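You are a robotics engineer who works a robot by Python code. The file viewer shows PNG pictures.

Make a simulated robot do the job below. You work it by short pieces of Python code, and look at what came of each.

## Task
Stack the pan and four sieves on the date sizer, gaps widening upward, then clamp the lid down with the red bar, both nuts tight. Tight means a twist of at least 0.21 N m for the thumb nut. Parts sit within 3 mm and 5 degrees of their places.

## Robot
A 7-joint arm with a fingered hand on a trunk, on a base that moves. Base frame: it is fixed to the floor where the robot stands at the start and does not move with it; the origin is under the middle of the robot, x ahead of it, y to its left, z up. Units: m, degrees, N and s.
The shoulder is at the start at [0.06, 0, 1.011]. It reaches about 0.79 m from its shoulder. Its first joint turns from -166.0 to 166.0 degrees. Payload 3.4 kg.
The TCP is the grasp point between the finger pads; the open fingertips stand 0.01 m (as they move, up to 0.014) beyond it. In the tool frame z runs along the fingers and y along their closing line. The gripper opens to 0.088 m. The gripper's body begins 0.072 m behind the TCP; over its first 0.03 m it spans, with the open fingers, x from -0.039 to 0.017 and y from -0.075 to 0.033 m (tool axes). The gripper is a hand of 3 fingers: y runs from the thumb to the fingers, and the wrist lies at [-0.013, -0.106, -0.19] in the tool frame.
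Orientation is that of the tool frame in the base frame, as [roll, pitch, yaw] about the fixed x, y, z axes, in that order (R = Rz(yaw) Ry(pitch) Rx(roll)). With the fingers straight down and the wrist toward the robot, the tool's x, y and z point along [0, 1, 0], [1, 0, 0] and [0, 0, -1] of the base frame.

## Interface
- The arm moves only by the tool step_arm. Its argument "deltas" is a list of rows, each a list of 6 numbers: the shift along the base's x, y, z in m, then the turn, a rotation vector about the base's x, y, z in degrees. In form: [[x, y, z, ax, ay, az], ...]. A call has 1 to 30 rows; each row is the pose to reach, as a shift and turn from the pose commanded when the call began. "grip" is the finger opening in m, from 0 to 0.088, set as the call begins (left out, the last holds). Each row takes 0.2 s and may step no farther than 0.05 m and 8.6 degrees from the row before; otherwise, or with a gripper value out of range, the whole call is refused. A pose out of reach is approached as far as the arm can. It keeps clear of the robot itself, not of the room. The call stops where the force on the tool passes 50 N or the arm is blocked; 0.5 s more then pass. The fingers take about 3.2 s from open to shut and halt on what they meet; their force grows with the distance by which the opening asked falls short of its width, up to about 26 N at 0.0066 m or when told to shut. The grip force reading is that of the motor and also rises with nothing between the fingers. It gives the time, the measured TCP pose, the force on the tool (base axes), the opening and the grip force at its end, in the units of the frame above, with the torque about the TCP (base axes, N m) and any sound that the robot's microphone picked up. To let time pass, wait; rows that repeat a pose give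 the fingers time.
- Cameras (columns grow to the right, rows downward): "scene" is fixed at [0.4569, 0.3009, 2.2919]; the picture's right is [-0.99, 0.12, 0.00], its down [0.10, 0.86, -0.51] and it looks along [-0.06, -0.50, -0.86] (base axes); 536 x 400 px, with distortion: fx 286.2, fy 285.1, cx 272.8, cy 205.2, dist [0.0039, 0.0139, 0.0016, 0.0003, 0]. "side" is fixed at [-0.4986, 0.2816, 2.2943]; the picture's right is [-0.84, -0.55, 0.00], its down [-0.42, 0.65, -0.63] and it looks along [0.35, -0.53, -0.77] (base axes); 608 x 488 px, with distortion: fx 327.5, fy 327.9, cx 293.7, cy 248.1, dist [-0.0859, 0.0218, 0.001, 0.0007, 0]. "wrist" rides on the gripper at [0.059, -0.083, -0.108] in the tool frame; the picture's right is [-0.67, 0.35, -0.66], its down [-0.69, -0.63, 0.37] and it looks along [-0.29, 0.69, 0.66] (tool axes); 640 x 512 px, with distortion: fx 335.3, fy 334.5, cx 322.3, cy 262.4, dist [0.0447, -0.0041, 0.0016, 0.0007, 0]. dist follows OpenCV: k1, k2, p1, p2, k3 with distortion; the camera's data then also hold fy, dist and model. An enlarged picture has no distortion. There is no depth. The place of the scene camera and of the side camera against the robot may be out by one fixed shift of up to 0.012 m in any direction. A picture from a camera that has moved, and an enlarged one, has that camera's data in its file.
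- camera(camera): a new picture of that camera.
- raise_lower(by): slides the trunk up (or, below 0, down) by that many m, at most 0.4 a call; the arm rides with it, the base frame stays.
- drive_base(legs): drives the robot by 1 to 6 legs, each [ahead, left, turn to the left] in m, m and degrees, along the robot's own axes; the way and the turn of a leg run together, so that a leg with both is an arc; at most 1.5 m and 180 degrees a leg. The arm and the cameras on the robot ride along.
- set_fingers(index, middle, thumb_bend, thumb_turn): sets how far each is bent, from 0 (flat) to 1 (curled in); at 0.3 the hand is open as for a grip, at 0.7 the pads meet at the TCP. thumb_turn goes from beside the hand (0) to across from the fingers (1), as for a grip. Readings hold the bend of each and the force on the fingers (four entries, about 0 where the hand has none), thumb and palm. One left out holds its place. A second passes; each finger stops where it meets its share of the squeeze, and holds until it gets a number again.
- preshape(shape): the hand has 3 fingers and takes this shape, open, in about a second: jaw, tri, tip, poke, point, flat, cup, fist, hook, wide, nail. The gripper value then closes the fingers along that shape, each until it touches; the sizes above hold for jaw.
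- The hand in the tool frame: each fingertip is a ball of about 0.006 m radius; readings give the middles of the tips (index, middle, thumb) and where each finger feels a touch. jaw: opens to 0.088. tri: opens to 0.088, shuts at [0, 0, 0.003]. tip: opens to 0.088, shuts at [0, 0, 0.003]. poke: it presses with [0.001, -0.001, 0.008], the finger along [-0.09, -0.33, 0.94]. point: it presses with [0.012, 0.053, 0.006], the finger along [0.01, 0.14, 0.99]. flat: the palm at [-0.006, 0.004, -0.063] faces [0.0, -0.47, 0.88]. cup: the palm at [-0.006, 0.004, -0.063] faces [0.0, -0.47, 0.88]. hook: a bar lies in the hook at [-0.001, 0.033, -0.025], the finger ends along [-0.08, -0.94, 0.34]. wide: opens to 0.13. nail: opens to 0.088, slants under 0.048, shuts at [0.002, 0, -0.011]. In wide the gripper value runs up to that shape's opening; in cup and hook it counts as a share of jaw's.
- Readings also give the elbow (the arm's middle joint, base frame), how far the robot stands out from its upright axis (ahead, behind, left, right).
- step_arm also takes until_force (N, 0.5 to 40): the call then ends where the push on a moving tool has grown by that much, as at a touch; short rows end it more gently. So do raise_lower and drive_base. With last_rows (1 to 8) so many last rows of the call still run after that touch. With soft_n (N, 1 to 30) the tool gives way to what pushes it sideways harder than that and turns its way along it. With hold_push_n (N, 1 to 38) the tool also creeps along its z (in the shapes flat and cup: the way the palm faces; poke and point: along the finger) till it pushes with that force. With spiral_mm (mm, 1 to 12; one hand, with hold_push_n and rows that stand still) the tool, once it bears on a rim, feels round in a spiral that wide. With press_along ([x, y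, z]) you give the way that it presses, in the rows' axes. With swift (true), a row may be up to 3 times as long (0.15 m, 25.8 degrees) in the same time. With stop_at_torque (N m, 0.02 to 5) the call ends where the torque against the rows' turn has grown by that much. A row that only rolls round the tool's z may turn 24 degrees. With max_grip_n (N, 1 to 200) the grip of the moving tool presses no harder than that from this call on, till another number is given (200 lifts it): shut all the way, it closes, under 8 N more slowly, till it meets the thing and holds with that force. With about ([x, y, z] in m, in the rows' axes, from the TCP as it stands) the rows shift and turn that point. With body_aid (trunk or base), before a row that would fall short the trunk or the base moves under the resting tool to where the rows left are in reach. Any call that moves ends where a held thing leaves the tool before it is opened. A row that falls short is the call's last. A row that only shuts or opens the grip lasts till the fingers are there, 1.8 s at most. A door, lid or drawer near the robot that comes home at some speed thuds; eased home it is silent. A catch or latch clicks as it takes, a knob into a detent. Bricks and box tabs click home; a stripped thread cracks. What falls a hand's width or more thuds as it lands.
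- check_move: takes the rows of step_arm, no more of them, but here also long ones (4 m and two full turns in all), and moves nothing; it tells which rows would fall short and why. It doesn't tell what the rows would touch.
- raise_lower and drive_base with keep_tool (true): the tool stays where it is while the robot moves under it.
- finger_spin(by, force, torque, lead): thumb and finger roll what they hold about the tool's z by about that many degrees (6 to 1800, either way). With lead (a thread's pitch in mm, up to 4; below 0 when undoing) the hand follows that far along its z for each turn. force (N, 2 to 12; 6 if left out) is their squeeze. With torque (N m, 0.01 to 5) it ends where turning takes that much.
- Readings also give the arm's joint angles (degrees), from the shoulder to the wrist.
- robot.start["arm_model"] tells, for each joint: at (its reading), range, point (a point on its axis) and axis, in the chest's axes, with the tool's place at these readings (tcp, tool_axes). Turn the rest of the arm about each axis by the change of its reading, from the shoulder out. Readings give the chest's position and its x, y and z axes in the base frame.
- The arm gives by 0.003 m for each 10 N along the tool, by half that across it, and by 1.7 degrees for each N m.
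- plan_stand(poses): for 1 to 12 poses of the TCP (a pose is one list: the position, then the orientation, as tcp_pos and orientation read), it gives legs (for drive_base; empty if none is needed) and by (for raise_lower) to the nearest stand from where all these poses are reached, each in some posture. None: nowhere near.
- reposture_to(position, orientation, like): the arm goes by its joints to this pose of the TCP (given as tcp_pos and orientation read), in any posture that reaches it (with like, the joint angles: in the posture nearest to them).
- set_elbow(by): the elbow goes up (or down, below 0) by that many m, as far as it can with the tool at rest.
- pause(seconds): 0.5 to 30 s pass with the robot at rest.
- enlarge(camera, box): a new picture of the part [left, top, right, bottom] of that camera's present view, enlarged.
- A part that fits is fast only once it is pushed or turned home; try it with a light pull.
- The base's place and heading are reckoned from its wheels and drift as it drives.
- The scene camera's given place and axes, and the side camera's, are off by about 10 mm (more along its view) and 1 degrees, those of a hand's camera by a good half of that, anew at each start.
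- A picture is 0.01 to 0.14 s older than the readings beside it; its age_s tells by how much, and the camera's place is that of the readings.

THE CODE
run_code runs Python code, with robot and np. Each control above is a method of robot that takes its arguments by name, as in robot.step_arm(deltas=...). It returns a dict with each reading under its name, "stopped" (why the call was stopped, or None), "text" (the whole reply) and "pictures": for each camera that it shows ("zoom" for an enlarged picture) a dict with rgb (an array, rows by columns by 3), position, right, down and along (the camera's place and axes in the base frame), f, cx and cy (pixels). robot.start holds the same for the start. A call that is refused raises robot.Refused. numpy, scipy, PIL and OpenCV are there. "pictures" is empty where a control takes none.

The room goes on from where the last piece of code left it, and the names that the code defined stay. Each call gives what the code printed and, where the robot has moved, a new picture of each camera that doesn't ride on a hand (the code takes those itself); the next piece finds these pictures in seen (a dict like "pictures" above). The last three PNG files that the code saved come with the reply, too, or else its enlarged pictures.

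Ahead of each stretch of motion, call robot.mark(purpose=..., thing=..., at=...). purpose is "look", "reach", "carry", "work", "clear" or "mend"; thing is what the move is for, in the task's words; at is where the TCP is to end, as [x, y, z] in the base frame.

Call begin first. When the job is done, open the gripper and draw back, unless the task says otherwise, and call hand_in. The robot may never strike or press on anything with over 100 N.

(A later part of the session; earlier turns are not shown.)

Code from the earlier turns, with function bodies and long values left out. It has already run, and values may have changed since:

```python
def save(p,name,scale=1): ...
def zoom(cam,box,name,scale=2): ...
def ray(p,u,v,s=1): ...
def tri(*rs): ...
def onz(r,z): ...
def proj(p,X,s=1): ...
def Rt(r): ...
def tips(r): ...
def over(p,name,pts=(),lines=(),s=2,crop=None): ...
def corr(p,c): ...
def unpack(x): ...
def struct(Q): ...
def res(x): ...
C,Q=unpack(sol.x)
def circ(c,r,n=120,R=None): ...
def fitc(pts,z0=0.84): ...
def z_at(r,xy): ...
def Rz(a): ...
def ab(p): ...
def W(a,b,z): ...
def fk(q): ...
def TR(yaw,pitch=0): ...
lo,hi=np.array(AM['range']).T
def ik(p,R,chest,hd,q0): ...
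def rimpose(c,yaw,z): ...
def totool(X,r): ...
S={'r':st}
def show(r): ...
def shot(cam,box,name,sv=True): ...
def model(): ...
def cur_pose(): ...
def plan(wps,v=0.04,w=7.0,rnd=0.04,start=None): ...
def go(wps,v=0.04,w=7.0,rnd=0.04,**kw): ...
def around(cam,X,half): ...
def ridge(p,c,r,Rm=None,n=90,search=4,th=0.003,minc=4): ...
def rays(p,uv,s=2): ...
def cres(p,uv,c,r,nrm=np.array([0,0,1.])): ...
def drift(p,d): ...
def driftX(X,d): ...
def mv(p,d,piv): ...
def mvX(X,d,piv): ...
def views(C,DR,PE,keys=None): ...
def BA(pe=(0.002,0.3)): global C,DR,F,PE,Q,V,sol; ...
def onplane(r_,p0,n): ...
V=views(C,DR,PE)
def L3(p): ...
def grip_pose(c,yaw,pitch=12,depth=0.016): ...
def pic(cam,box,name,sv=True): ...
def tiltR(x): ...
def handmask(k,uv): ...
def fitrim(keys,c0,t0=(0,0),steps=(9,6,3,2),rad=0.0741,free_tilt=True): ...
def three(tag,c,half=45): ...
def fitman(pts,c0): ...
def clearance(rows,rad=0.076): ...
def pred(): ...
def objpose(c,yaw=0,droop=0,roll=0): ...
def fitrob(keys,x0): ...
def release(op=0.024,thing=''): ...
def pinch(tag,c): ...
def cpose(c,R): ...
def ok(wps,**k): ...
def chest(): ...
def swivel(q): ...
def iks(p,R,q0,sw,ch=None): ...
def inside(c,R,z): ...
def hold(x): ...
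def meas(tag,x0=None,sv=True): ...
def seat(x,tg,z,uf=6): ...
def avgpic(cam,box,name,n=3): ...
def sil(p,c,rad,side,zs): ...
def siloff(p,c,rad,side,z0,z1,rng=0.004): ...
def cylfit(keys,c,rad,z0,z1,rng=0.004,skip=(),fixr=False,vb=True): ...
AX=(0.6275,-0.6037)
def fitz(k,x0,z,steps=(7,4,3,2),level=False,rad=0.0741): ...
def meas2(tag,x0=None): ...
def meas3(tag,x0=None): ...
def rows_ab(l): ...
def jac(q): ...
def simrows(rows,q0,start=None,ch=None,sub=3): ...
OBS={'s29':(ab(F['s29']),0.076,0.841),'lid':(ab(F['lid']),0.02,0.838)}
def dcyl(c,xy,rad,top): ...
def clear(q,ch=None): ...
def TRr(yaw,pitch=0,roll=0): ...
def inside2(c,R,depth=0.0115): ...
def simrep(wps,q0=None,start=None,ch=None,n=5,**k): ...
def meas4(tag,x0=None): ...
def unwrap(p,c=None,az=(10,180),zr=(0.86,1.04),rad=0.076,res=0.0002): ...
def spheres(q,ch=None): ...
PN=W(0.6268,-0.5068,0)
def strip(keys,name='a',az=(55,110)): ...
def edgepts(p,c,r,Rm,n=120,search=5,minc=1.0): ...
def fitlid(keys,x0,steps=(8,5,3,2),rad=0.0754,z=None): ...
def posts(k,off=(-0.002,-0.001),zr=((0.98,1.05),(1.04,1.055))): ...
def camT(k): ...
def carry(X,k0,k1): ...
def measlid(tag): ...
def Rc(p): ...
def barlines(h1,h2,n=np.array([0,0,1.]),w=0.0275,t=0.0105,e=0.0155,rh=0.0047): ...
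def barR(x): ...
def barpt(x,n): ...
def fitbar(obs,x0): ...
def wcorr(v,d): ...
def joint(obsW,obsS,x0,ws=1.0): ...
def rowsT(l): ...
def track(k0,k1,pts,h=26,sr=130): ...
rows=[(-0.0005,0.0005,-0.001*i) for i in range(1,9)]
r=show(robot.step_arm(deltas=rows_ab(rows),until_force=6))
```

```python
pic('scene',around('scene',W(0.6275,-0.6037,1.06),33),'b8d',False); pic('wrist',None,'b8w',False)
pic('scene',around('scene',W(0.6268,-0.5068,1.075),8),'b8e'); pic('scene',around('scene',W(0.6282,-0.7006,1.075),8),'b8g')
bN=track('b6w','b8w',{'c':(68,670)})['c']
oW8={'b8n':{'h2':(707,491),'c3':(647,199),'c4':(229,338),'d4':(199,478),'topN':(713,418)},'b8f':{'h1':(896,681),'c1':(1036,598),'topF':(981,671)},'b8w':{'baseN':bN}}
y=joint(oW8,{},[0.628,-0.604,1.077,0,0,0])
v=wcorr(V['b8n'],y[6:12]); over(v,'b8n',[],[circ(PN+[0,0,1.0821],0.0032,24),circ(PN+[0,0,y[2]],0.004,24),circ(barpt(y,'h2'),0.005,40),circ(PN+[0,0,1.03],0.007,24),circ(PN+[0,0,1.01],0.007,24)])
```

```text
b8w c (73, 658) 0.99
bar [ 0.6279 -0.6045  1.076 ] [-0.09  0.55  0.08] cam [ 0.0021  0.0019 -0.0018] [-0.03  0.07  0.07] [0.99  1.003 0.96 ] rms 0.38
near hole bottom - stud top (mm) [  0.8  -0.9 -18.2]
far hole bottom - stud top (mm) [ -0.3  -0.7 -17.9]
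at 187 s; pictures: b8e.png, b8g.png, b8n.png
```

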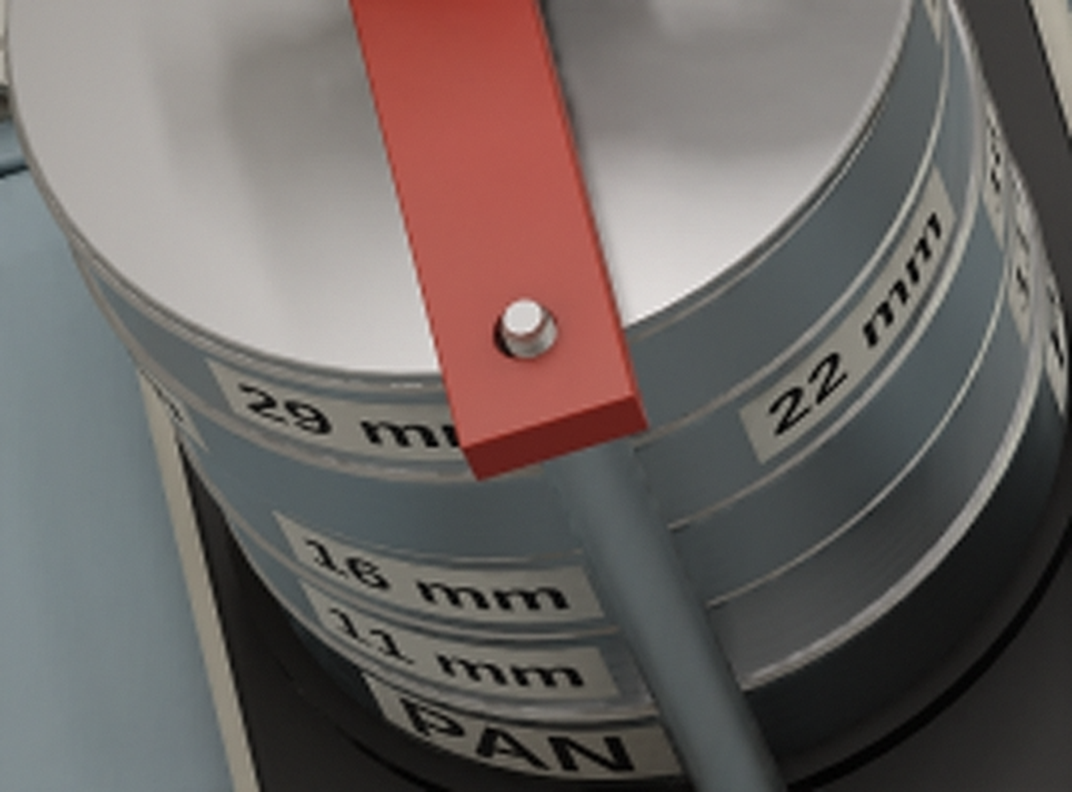

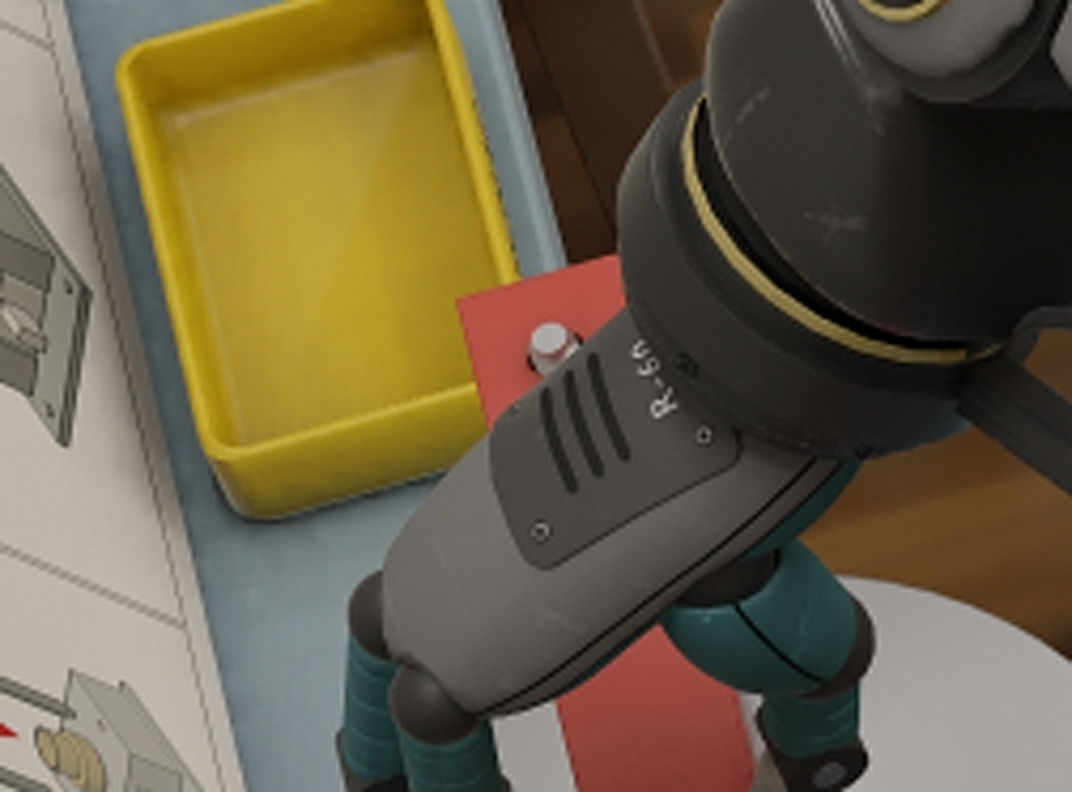

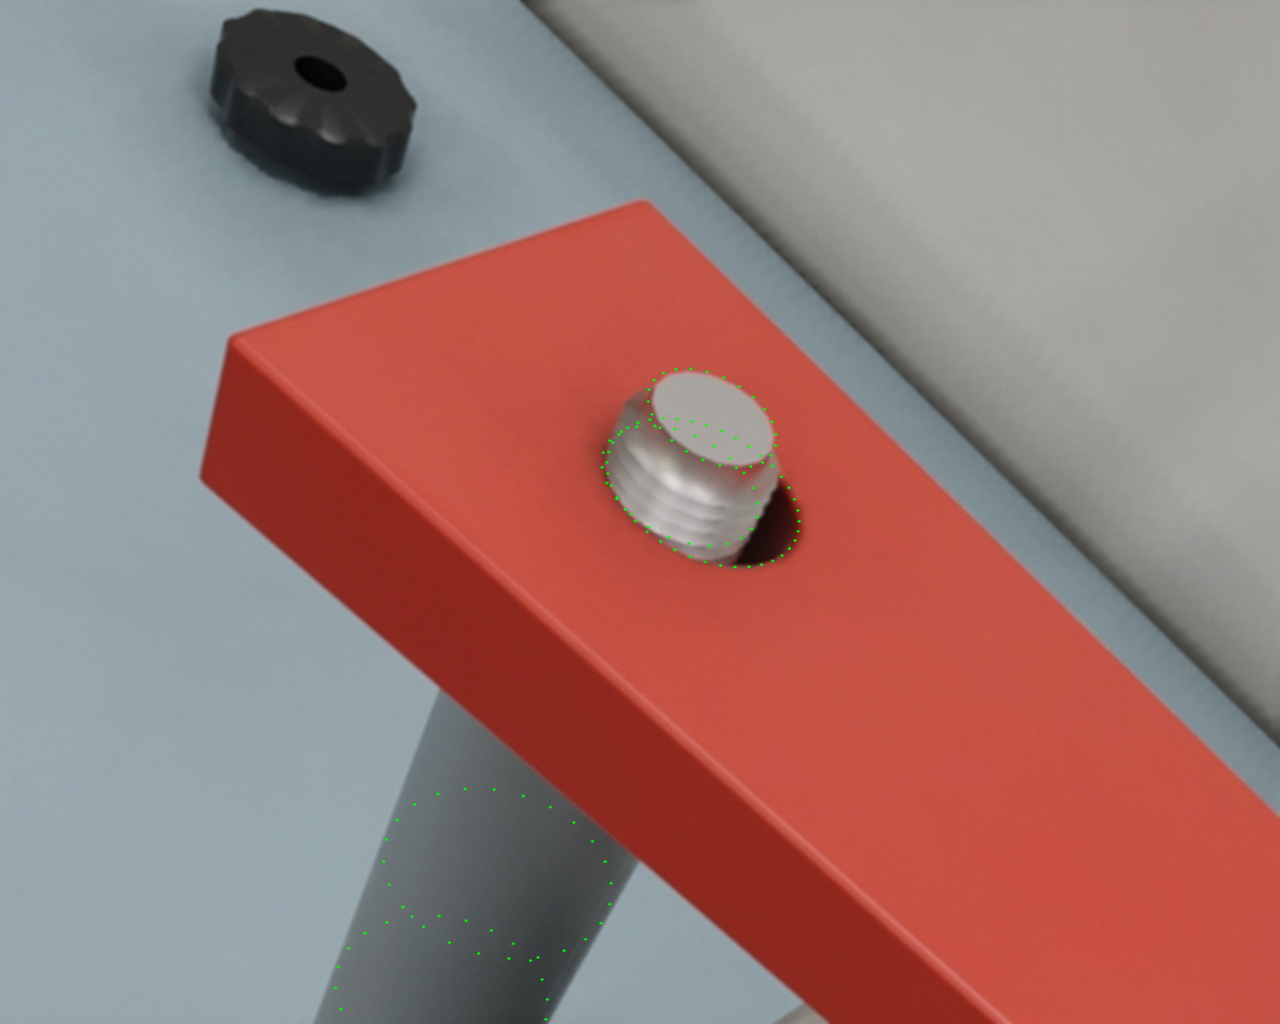

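```python
rows=[(-0.0003,0.0005,0.0002,0,0,0.25),(-0.0005,0.001,0.0002,0,0,0.45)]+[(-0.0005,0.001,-0.001*i,0,0,0.45) for i in range(1,10)]
r=show(robot.step_arm(deltas=rowsT(rows),until_force=5)); print(r['finger forces'])
pic('wrist',[0,60,230,244],'b9n'); pic('wrist',[350,376,520,512],'b9f'); pic('wrist',[215,290,365,410],'b9k');
```

```text
t 189.9 ab [ 0.6288 -0.6029  1.0694] ori [178.8, -0.7, 103.5] F [0.8, -0.8, 0.6] T [0.0, -0.02, 0.01] gap 0.0211 gf 12.8 stop stopped in row 11: the force on the tool changed by as much as was asked; the commanded pose now lies on the row's line, as far along as the tool got
   > touch: [[0.0039, 0.0114, 0.0041], [-0.0089, 0.0121, 0.004], [0.0, -0.0169, 0.002]]
   > joints allow a turn about the tool's z of: [150.0, -60.0]
   > stopped in row 11: the force on the tool changed by as much as was asked; the commanded pose now lies on the row's line, as far along as the tool got
[9.2, 3.7, 0.1, 0.0, 12.1, 0.1]
at 190 s; pictures: scene, side, b9n.png, b9f.png, b9k.png
```

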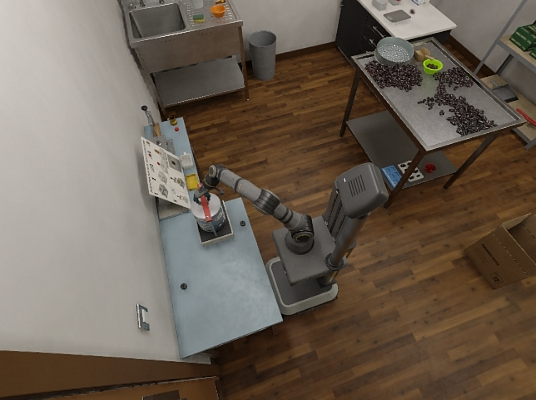

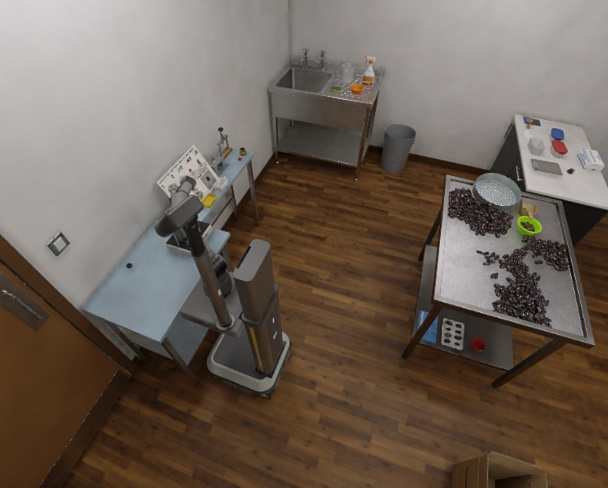

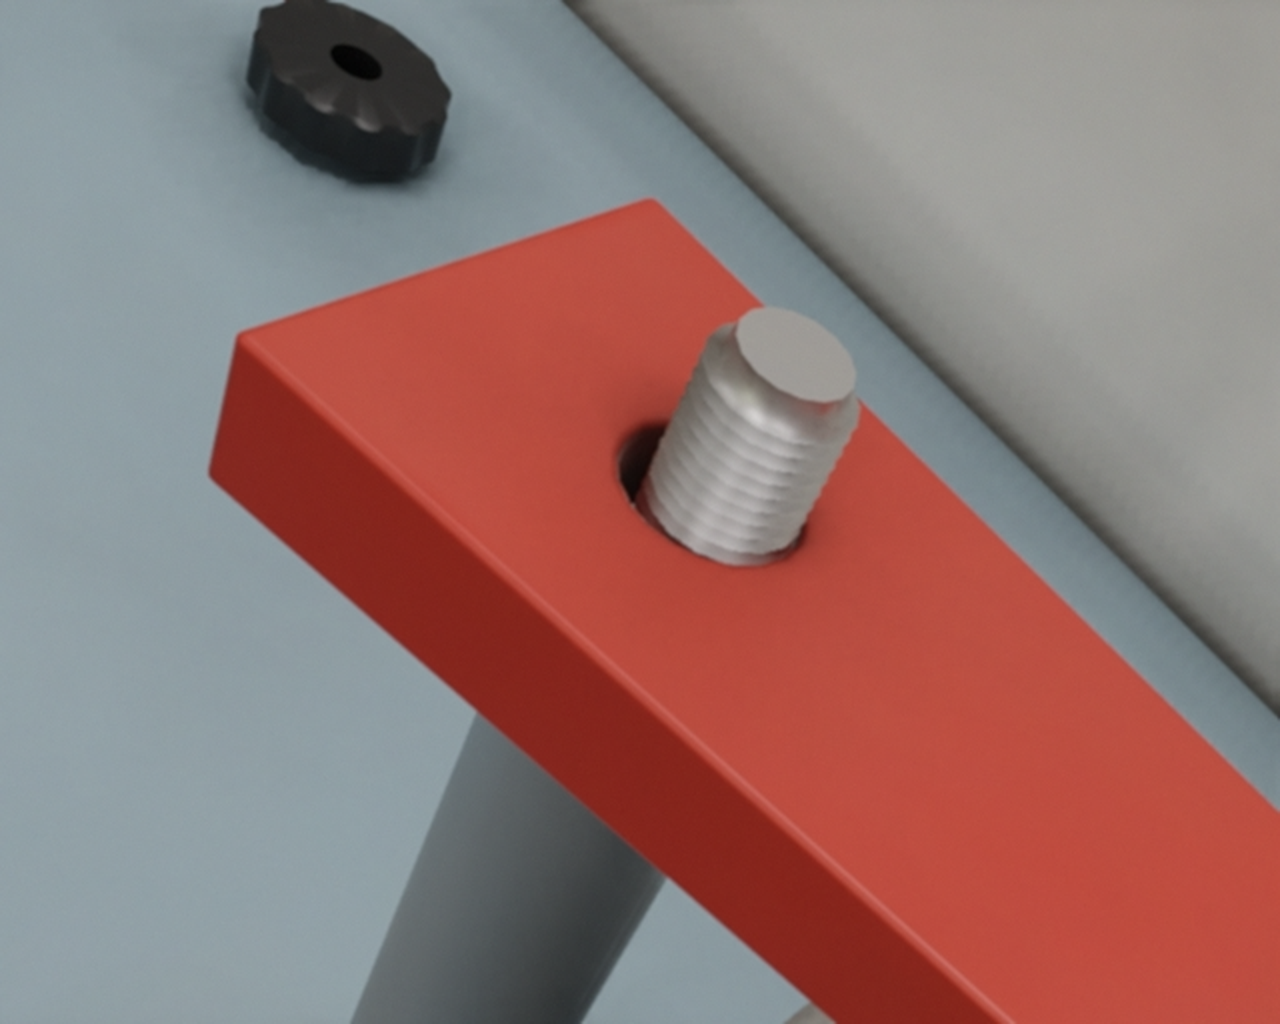

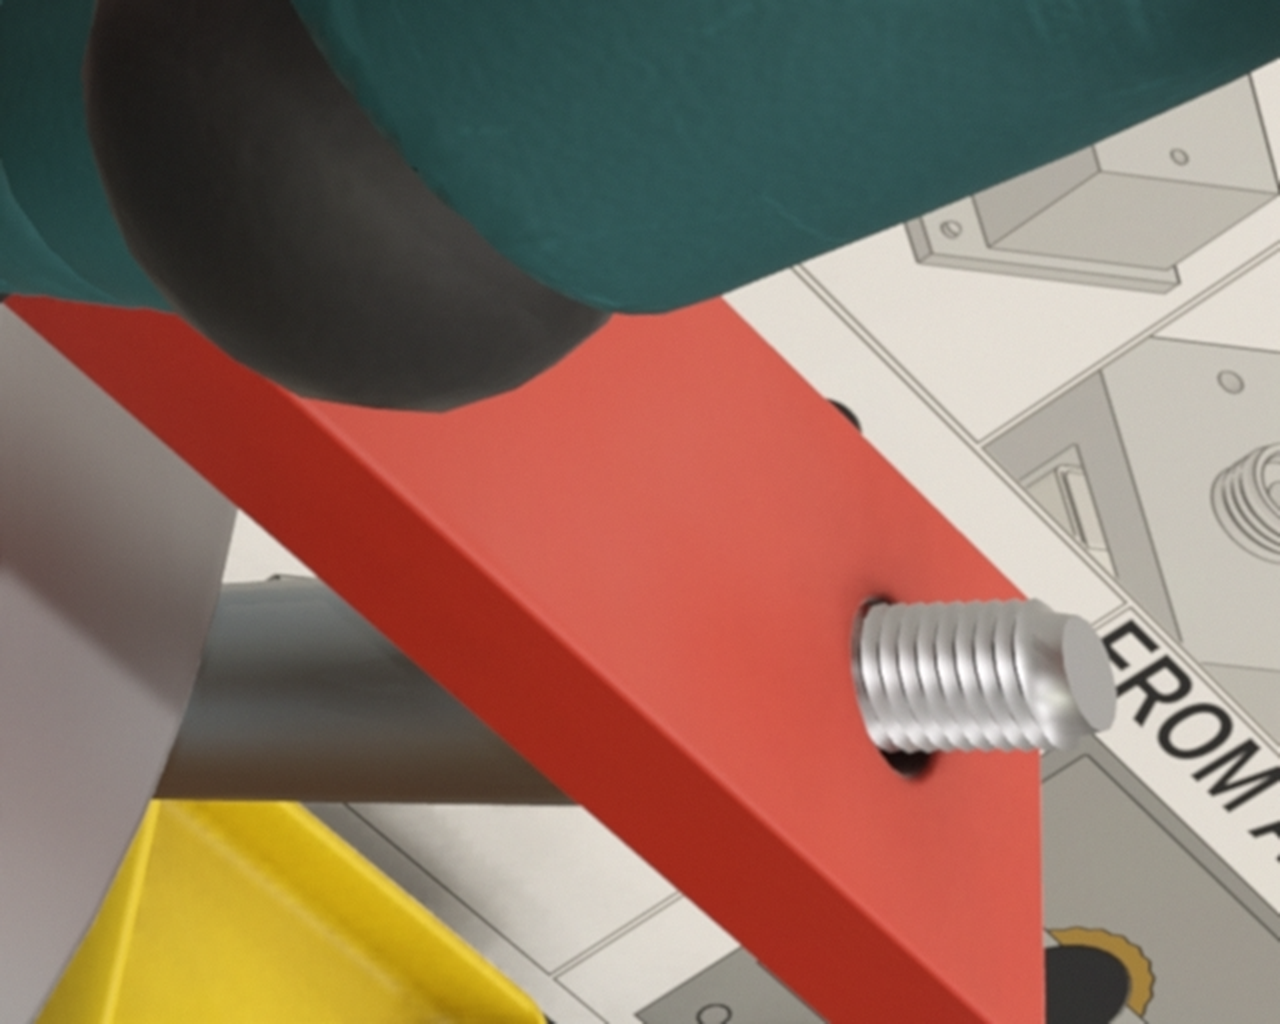

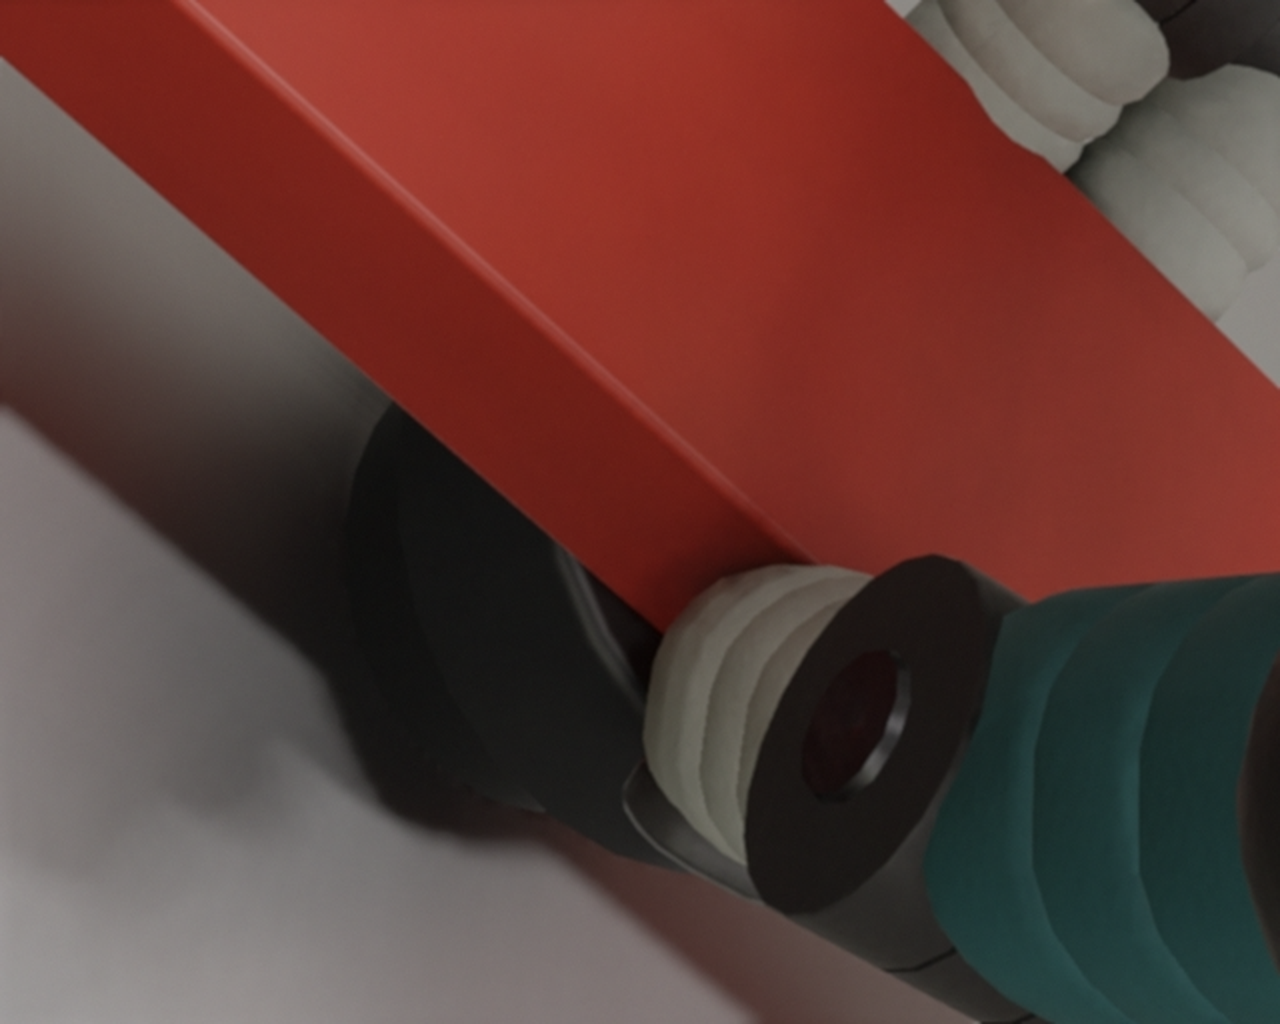

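```python
p,R=cur_pose(); robot.mark(purpose='clear',thing='red bar',at=L3(p+[0,0,0.002]))
r=show(robot.step_arm(deltas=rows_ab([(0,0,0),(0,0,0.0005),(0,0,0.001),(0,0,0.002)]),grip=0.044))
pic('scene',around('scene',W(0.6275,-0.6037,1.0),36),'b10c',False); fitlid(['b10c'],np.r_[W(0.6275,-0.6037,1.0342),0,0],z=1.0342,steps=(4,3,2))
strip(['l9c','b10c'])
print({k:ab(Q[k]).round(3) for k in Q if k.startswith('pl')})
pic('scene',around('scene',W(0.49,-0.5528,0.815),8),'n0c'); pic('side',around('side',W(0.8539,-0.3022,0.815),8),'n0s');
```

```text
t 191.9 ab [ 0.6288 -0.6031  1.0697] ori [178.8, -0.7, 103.5] F [1.1, 0.4, 0.4] T [-0.02, -0.02, -0.02] gap 0.0438 gf 0.0 stop None
   > joints allow a turn about the tool's z of: [150.0, -60.0]
['b10c'] c [ 0.6269 -0.6038  1.0342] tilt [-0.91  0.11] n [95] med 0.28 inl 0.93
{'pl1': array([ 0.541, -0.494,  0.863]), 'pl2': array([ 0.711, -0.492,  0.863]), 'pl3': array([ 0.542, -0.714,  0.863]), 'pl4': array([ 0.713, -0.714,  0.863])}
at 192 s; pictures: scene, side, a.png, n0c.png, n0s.png
```

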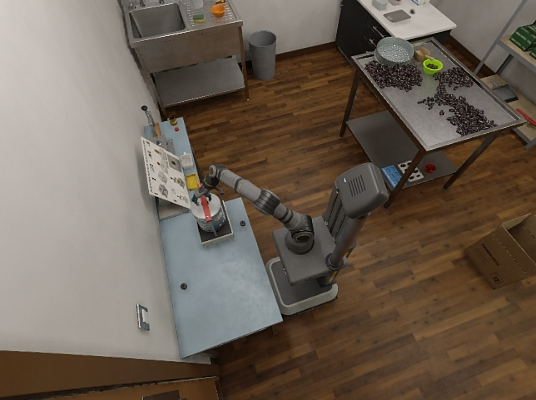

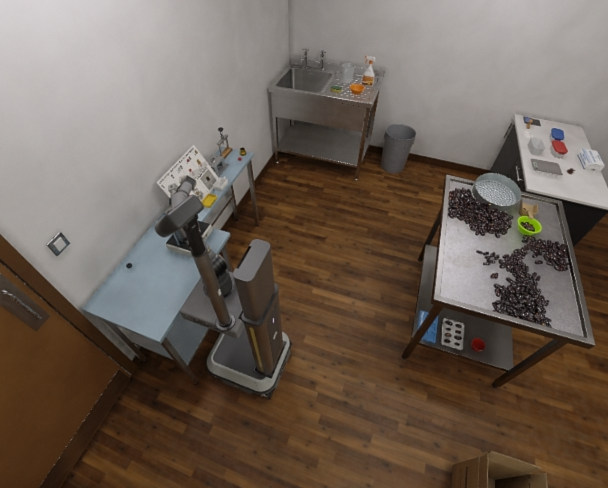

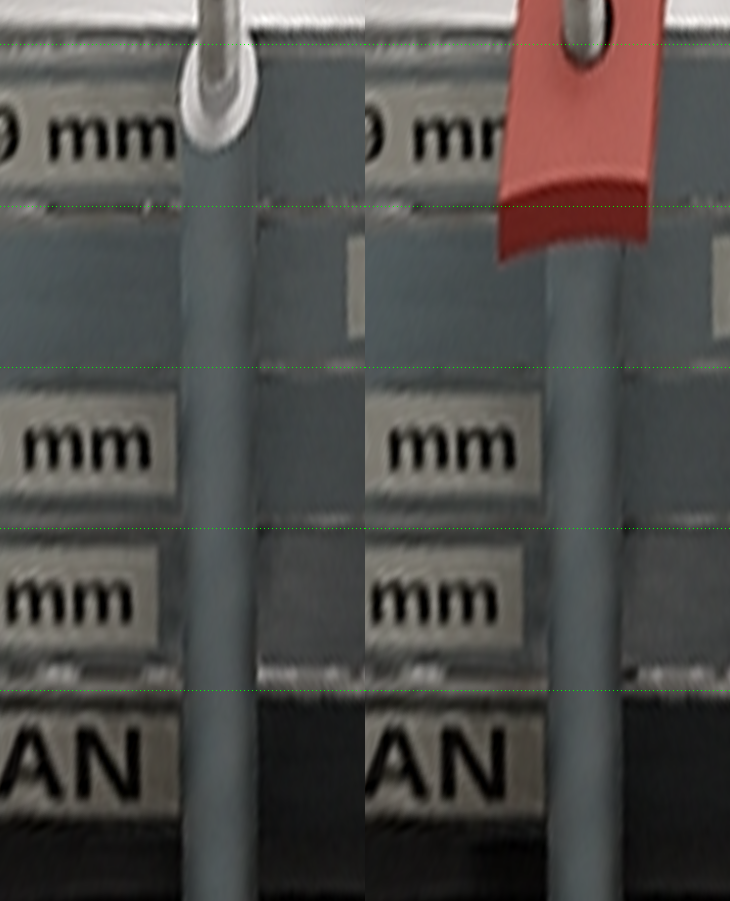

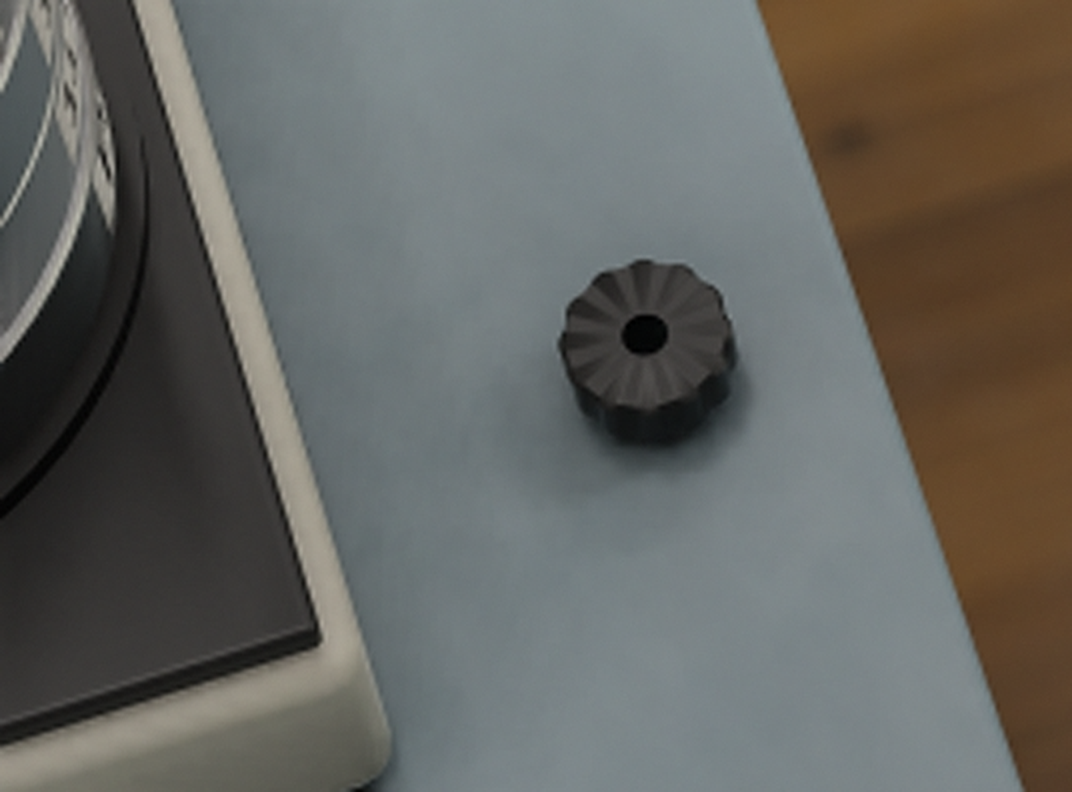

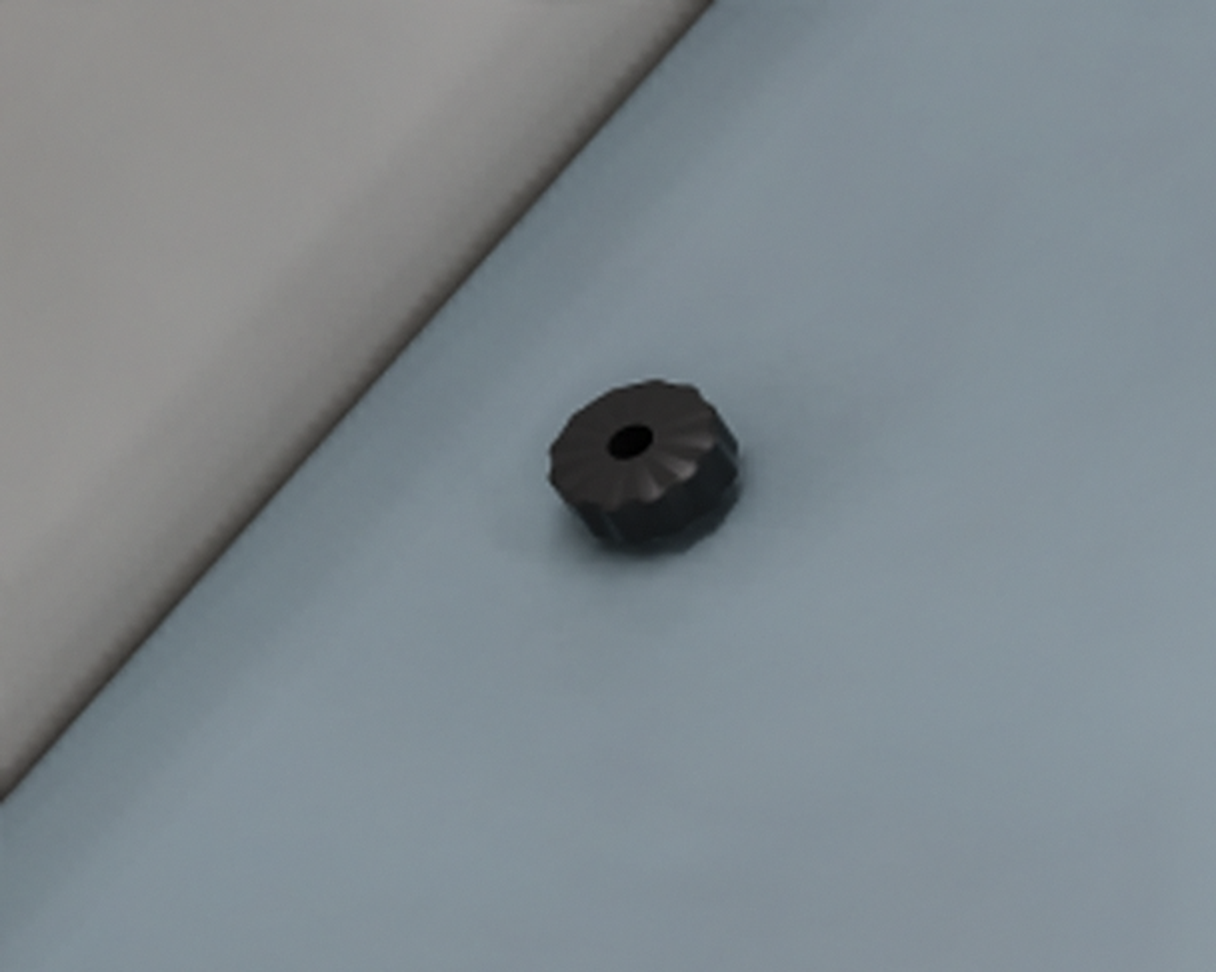

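```python
OBS.clear(); OBS['knob']=(np.array(AX[:2]),0.018,1.0585)
for i,b_ in enumerate(np.linspace(-0.703,-0.505,12)): OBS['bar%d'%i]=(np.array([0.6275,b_]),0.016,1.071)
for i,b_ in enumerate(np.linspace(-0.68,-0.525,6)): OBS['base%d'%i]=(np.array([0.575,b_]),0.045,0.863)
print('nutA',ab(onz(ray(V['n0c'],644.5,334,2),0.8203)), 'base front',ab(onz(ray(V['n0c'],390,745,2),0.803)))
p,R=cur_pose()
for yaw in(-35,-45):
    Rn=TR(yaw)
    wps=[(p+[0,0,0.035],R),(W(0.53,-0.60,1.105),TR(yaw*0.4)),(W(0.46,-0.59,1.05),TR(yaw*0.7)),(W(0.462,-0.565,0.92),Rn),(W(0.4665,-0.554,0.85),Rn)]
    print(yaw,ok(wps)); qs=simrep(wps)
    wp2=[(W(0.462,-0.57,0.92),Rn),(W(0.47,-0.63,1.1),Rn),(W(0.56,-0.68,1.135),Rn),(W(0.627,-0.702,1.13),Rn),(W(0.627,-0.702,1.085),Rn)]
    simrep(wp2,q0=qs[-1],start=wps[-1])
```

```text
nutA [ 0.4681 -0.5528  0.8203] base front [ 0.5351 -0.495   0.803 ]
-35 True
rows 13 end [   2.   41.  -52.  140.  132.   43. -128.] sw -32 lim margin [150.  76.  71.   6.  32.  53.  44.] maxstep 41 {'stack': (0.031, 'tip', 1), 'knob': (0.01, 'tip', 1), 'bar2': (0.038, 'tip', 1), 'bar3': (0.023, 'tip', 1), 'bar4': (0.011, 'tip', 1), 'bar5': (0.004, 'tip', 1), 'bar6': (0.005, 'tip', 1), 'bar7': (0.012, 'tip', 1), 'bar8': (0.024, 'tip', 1), 'bar9': (0.039, 'tip', 1), 'base2': (0.043, 'tip', 12), 'base3': (0.031, 'tip', 12), 'base4': (0.029, 'tip', 13), 'base5': (0.038, 'tip', 13)}
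rows 14 end [ 14.  42. -57.  75.  59.  52. -44.] sw -36 lim margin [143.  76.  66.   7.  34.  59.  44.] maxstep 39 {'postF': (0.013, 'tip', 14), 'stack': (0.041, 'tip', 14), 'bar0': (0.007, 'tip', 14), 'bar1': (0.006, 'tip', 14), 'bar2': (0.011, 'tip', 14), 'bar3': (0.022, 'tip', 14), 'bar4': (0.037, 'tip', 14), 'base2': (0.042, 'tip', 1), 'base3': (0.031, 'tip', 1), 'base4': (0.03, 'tip', 1), 'base5': (0.04, 'tip', 1)}
-45 True
rows 13 end [ -72.  -43. -126.  141.   34.  -31.  -63.] sw 35 lim margin [ 92.  41.  21.   5. 102.  53.  92.] maxstep 41 {'stack': (0.031, 'tip', 1), 'knob': (0.01, 'tip', 1), 'bar2': (0.038, 'tip', 1), 'bar3': (0.023, 'tip', 1), 'bar4': (0.011, 'tip', 1), 'bar5': (0.004, 'tip', 1), 'bar6': (0.005, 'tip', 1), 'bar7': (0.012, 'tip', 1), 'bar8': (0.024, 'tip', 1), 'bar9': (0.039, 'tip', 1), 'base2': (0.043, 'tip', 12), 'base3': (0.032, 'tip', 13), 'base4': (0.032, 'tip', 13), 'base5': (0.043, 'tip', 13)}
rows 14 end [-107.  -34. -142.   76.  -30.   41.   15.] sw 21 lim margin [ 57.  44.   5.   5. 111.  69. 107.] maxstep 21 {'postF': (0.013, 'tip', 14), 'stack': (0.04, 'tip', 14), 'bar0': (0.007, 'tip', 14), 'bar1': (0.004, 'tip', 14), 'bar2': (0.007, 'tip', 14), 'bar3': (0.018, 'tip', 14), 'bar4': (0.033, 'tip', 14), 'bar5': (0.049, 'tip', 14), 'base2': (0.042, 'tip', 1), 'base3': (0.033, 'tip', 1), 'base4': (0.033, 'tip', 1), 'base5': (0.044, 'tip', 1)}
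at 192 s; pictures: scene, side
```

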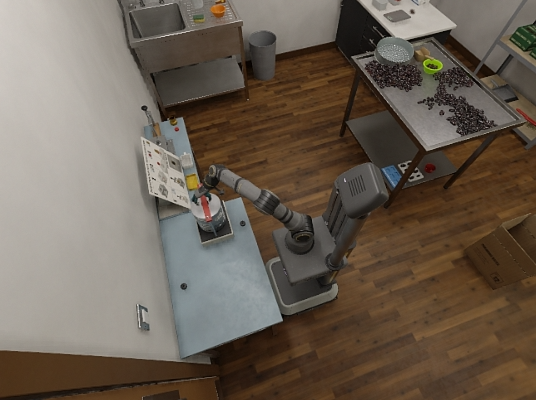

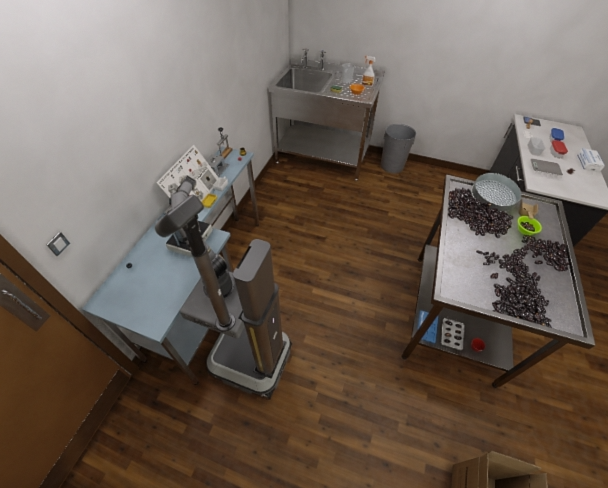

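```python
def simq(wps,q0=None,start=None,skip=3,skipend=0,**k):
    rows=plan(wps,start=start,**k); qs=simrows(rows,S['r']['joint angles'] if q0 is None else q0,start,None,sub=2); best={}
    for i,q in list(enumerate(qs))[skip:len(qs)-skipend]:
        for kk,v in clear(q).items():
            kk=kk.rstrip('0123456789')
            if kk not in best or v[0]<best[kk][0]: best[kk]=(*v,i//2+1)
    print('  rows',len(rows),'end',qs[-1].round(),'sw',round(swivel(qs[-1])),'margin',np.minimum(qs-lo,hi-qs).min(0).round(),'maxstep',round(abs(np.diff(qs,axis=0)).max()*2),{k:v for k,v in best.items() if v[0]<0.05}); return qs
p,R=cur_pose()
for yaw in(-20,0,20,35,50):
    Rn=TR(yaw)
    wps=[(p+[0,0,0.04],R),(W(0.53,-0.60,1.11),TR(yaw*0.4)),(W(0.455,-0.59,1.05),TR(yaw*0.7)),(W(0.458,-0.565,0.92),Rn),(W(0.4665,-0.554,0.85),Rn)]
    print(yaw,ok(wps)); qs=simq(wps); print('  j2 min',qs[:,1].min().round())
    Re=TR(-10)
    wp2=[(W(0.458,-0.57,0.92),Rn),(W(0.465,-0.58,1.1),Rn),(W(0.56,-0.54,1.135),Re),(W(0.627,-0.508,1.13),Re),(W(0.627,-0.508,1.095),Re)]
    simq(wp2,q0=qs[-1],start=wps[-1])
```

```text
-20 True
  rows 13 end [  16.   37.  -44.  136.  118.   46. -138.] sw -26 margin [148.  81.  84.  10.  46.  52.  34.] maxstep 18 {'stack': (0.042, 'tip', 6), 'knob': (0.037, 'tip', 2), 'bar': (0.024, 'tip', 2), 'base': (0.026, 'tip', 13)}
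  j2 min -2.0
  rows 14 end [ -1.   6. -39. 107.  32.  38. -46.] sw -4 margin [148.  71.  85.  10.  48.  70.  35.] maxstep 24 {'postN': (0.015, 'tip', 14), 'bar': (0.014, 'tip', 14), 'base': (0.04, 'tip', 2)}
0 True
  rows 13 end [  26.   38.  -38.  129.   99.   52. -143.] sw -23 margin [138.  80.  89.  17.  65.  51.  29.] maxstep 10 {'stack': (0.043, 'tip', 6), 'knob': (0.037, 'tip', 2), 'bar': (0.024, 'tip', 2), 'base': (0.026, 'tip', 13)}
  j2 min 6.0
  rows 14 end [ -1.   6. -39. 107.  32.  38. -46.] sw -4 margin [138.  78.  89.  18.  67.  61.  30.] maxstep 13 {'postN': (0.015, 'tip', 14), 'bar': (0.014, 'tip', 14), 'base': (0.04, 'tip', 2)}
20 True
  rows 13 end [  31.   42.  -36.  120.   83.   60. -148.] sw -24 margin [133.  76.  93.  26.  81.  47.  24.] maxstep 9 {'stack': (0.042, 'tip', 6), 'knob': (0.037, 'tip', 2), 'bar': (0.024, 'tip', 2), 'base': (0.025, 'tip', 13)}
  j2 min 13.0
  rows 15 end [ -1.   6. -39. 107.  32.  38. -46.] sw -4 margin [133.  77.  93.  27.  82.  42.  25.] maxstep 15 {'postN': (0.015, 'tip', 15), 'bar': (0.014, 'tip', 15), 'base': (0.04, 'tip', 2)}
35 True
  rows 13 end [  33.   45.  -35.  113.   73.   66. -152.] sw -24 margin [131.  73.  96.  33.  91.  39.  20.] maxstep 9 {'stack': (0.043, 'tip', 6), 'knob': (0.037, 'tip', 2), 'bar': (0.024, 'tip', 2), 'base': (0.027, 'tip', 13)}
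  j2 min 17.0
  rows 17 end [ -1.   6. -38. 107.  32.  38. -46.] sw -4 margin [131.  74.  96.  34.  92.  30.  21.] maxstep 13 {'postN': (0.015, 'tip', 17), 'bar': (0.014, 'tip', 17), 'base': (0.041, 'tip', 2)}
50 True
  rows 13 end [  34.   48.  -34.  106.   64.   71. -156.] sw -25 margin [130.  70.  98.  40. 100.  32.  16.] maxstep 10 {'stack': (0.043, 'tip', 6), 'knob': (0.037, 'tip', 2), 'bar': (0.025, 'tip', 2), 'base': (0.031, 'tip', 13)}
  j2 min 21.0
  rows 19 end [ -0.   6. -38. 107.  32.  38. -46.] sw -4 margin [131.  71.  97.  39. 101.  20.  16.] maxstep 13 {'postN': (0.015, 'tip', 19), 'bar': (0.014, 'tip', 19), 'base': (0.044, 'tip', 2)}
at 192 s; pictures: scene, side
```

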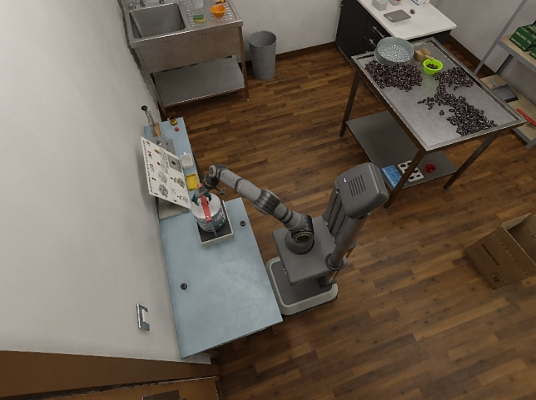

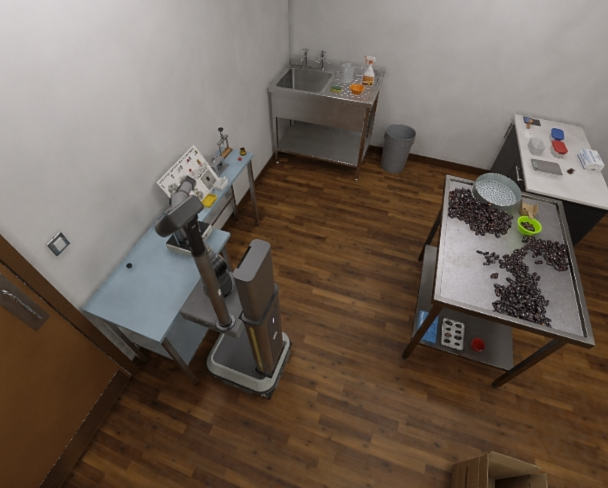

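```python
p,R=cur_pose(); yaw=10; Rn=TR(yaw)
wps=[(p+[0,0,0.045],R),(W(0.53,-0.60,1.115),TR(yaw*0.4)),(W(0.452,-0.59,1.05),TR(yaw*0.7)),(W(0.456,-0.565,0.92),Rn),(W(0.461,-0.554,0.855),Rn)]
robot.mark(purpose='reach',thing='thumb nut',at=L3(W(0.4665,-0.554,0.816)))
r=go(wps,v=0.035); print(r['joint angles'])
r=show(robot.preshape(shape='tip')); print(r['fingertips'],r['bend'],r['finger forces'])
pic('wrist',None,'n1w',False); over(V['n1w'],'n1w',tips(r),[circ(W(0.4681,-0.5528,0.8203),0.016,30),circ(W(0.4681,-0.5528,0.8203),0.004,12)])
pic('wrist',around('wrist',W(0.4681,-0.5528,0.812),60),'n1z'); pic('scene',around('scene',W(0.47,-0.5528,0.85),20),'n1c');
```

```text
t 195.5 ab [ 0.4603 -0.5561  0.856 ] ori [179.7, 0.0, 112.3] F [0.6, -0.7, 0.2] T [-0.01, 0.02, 0.03] gap 0.0438 gf 0.2 stop None
   > joints allow a turn about the tool's z of: [360.0, -170.0]
[29.7, 38.7, -38.0, 125.3, 89.1, 56.6, -144.9]
t 196.4 ab [ 0.4601 -0.5561  0.8559] ori [179.7, 0.0, 112.3] F [-0.5, -0.6, 0.1] T [0.03, 0.0, -0.02] gap 0.0831 gf 0.1 stop None
[[0.0012, 0.0483, 0.0022], [-0.0086, -0.0025, -0.0364], [0.0005, -0.0485, 0.0019]] [0.3, 0.91, 0.33, 0.98] [0.0, 0.0, 0.0, 0.1, 0.0, 0.0]
at 196 s; pictures: scene, side, n1w.png, n1z.png, n1c.png
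```

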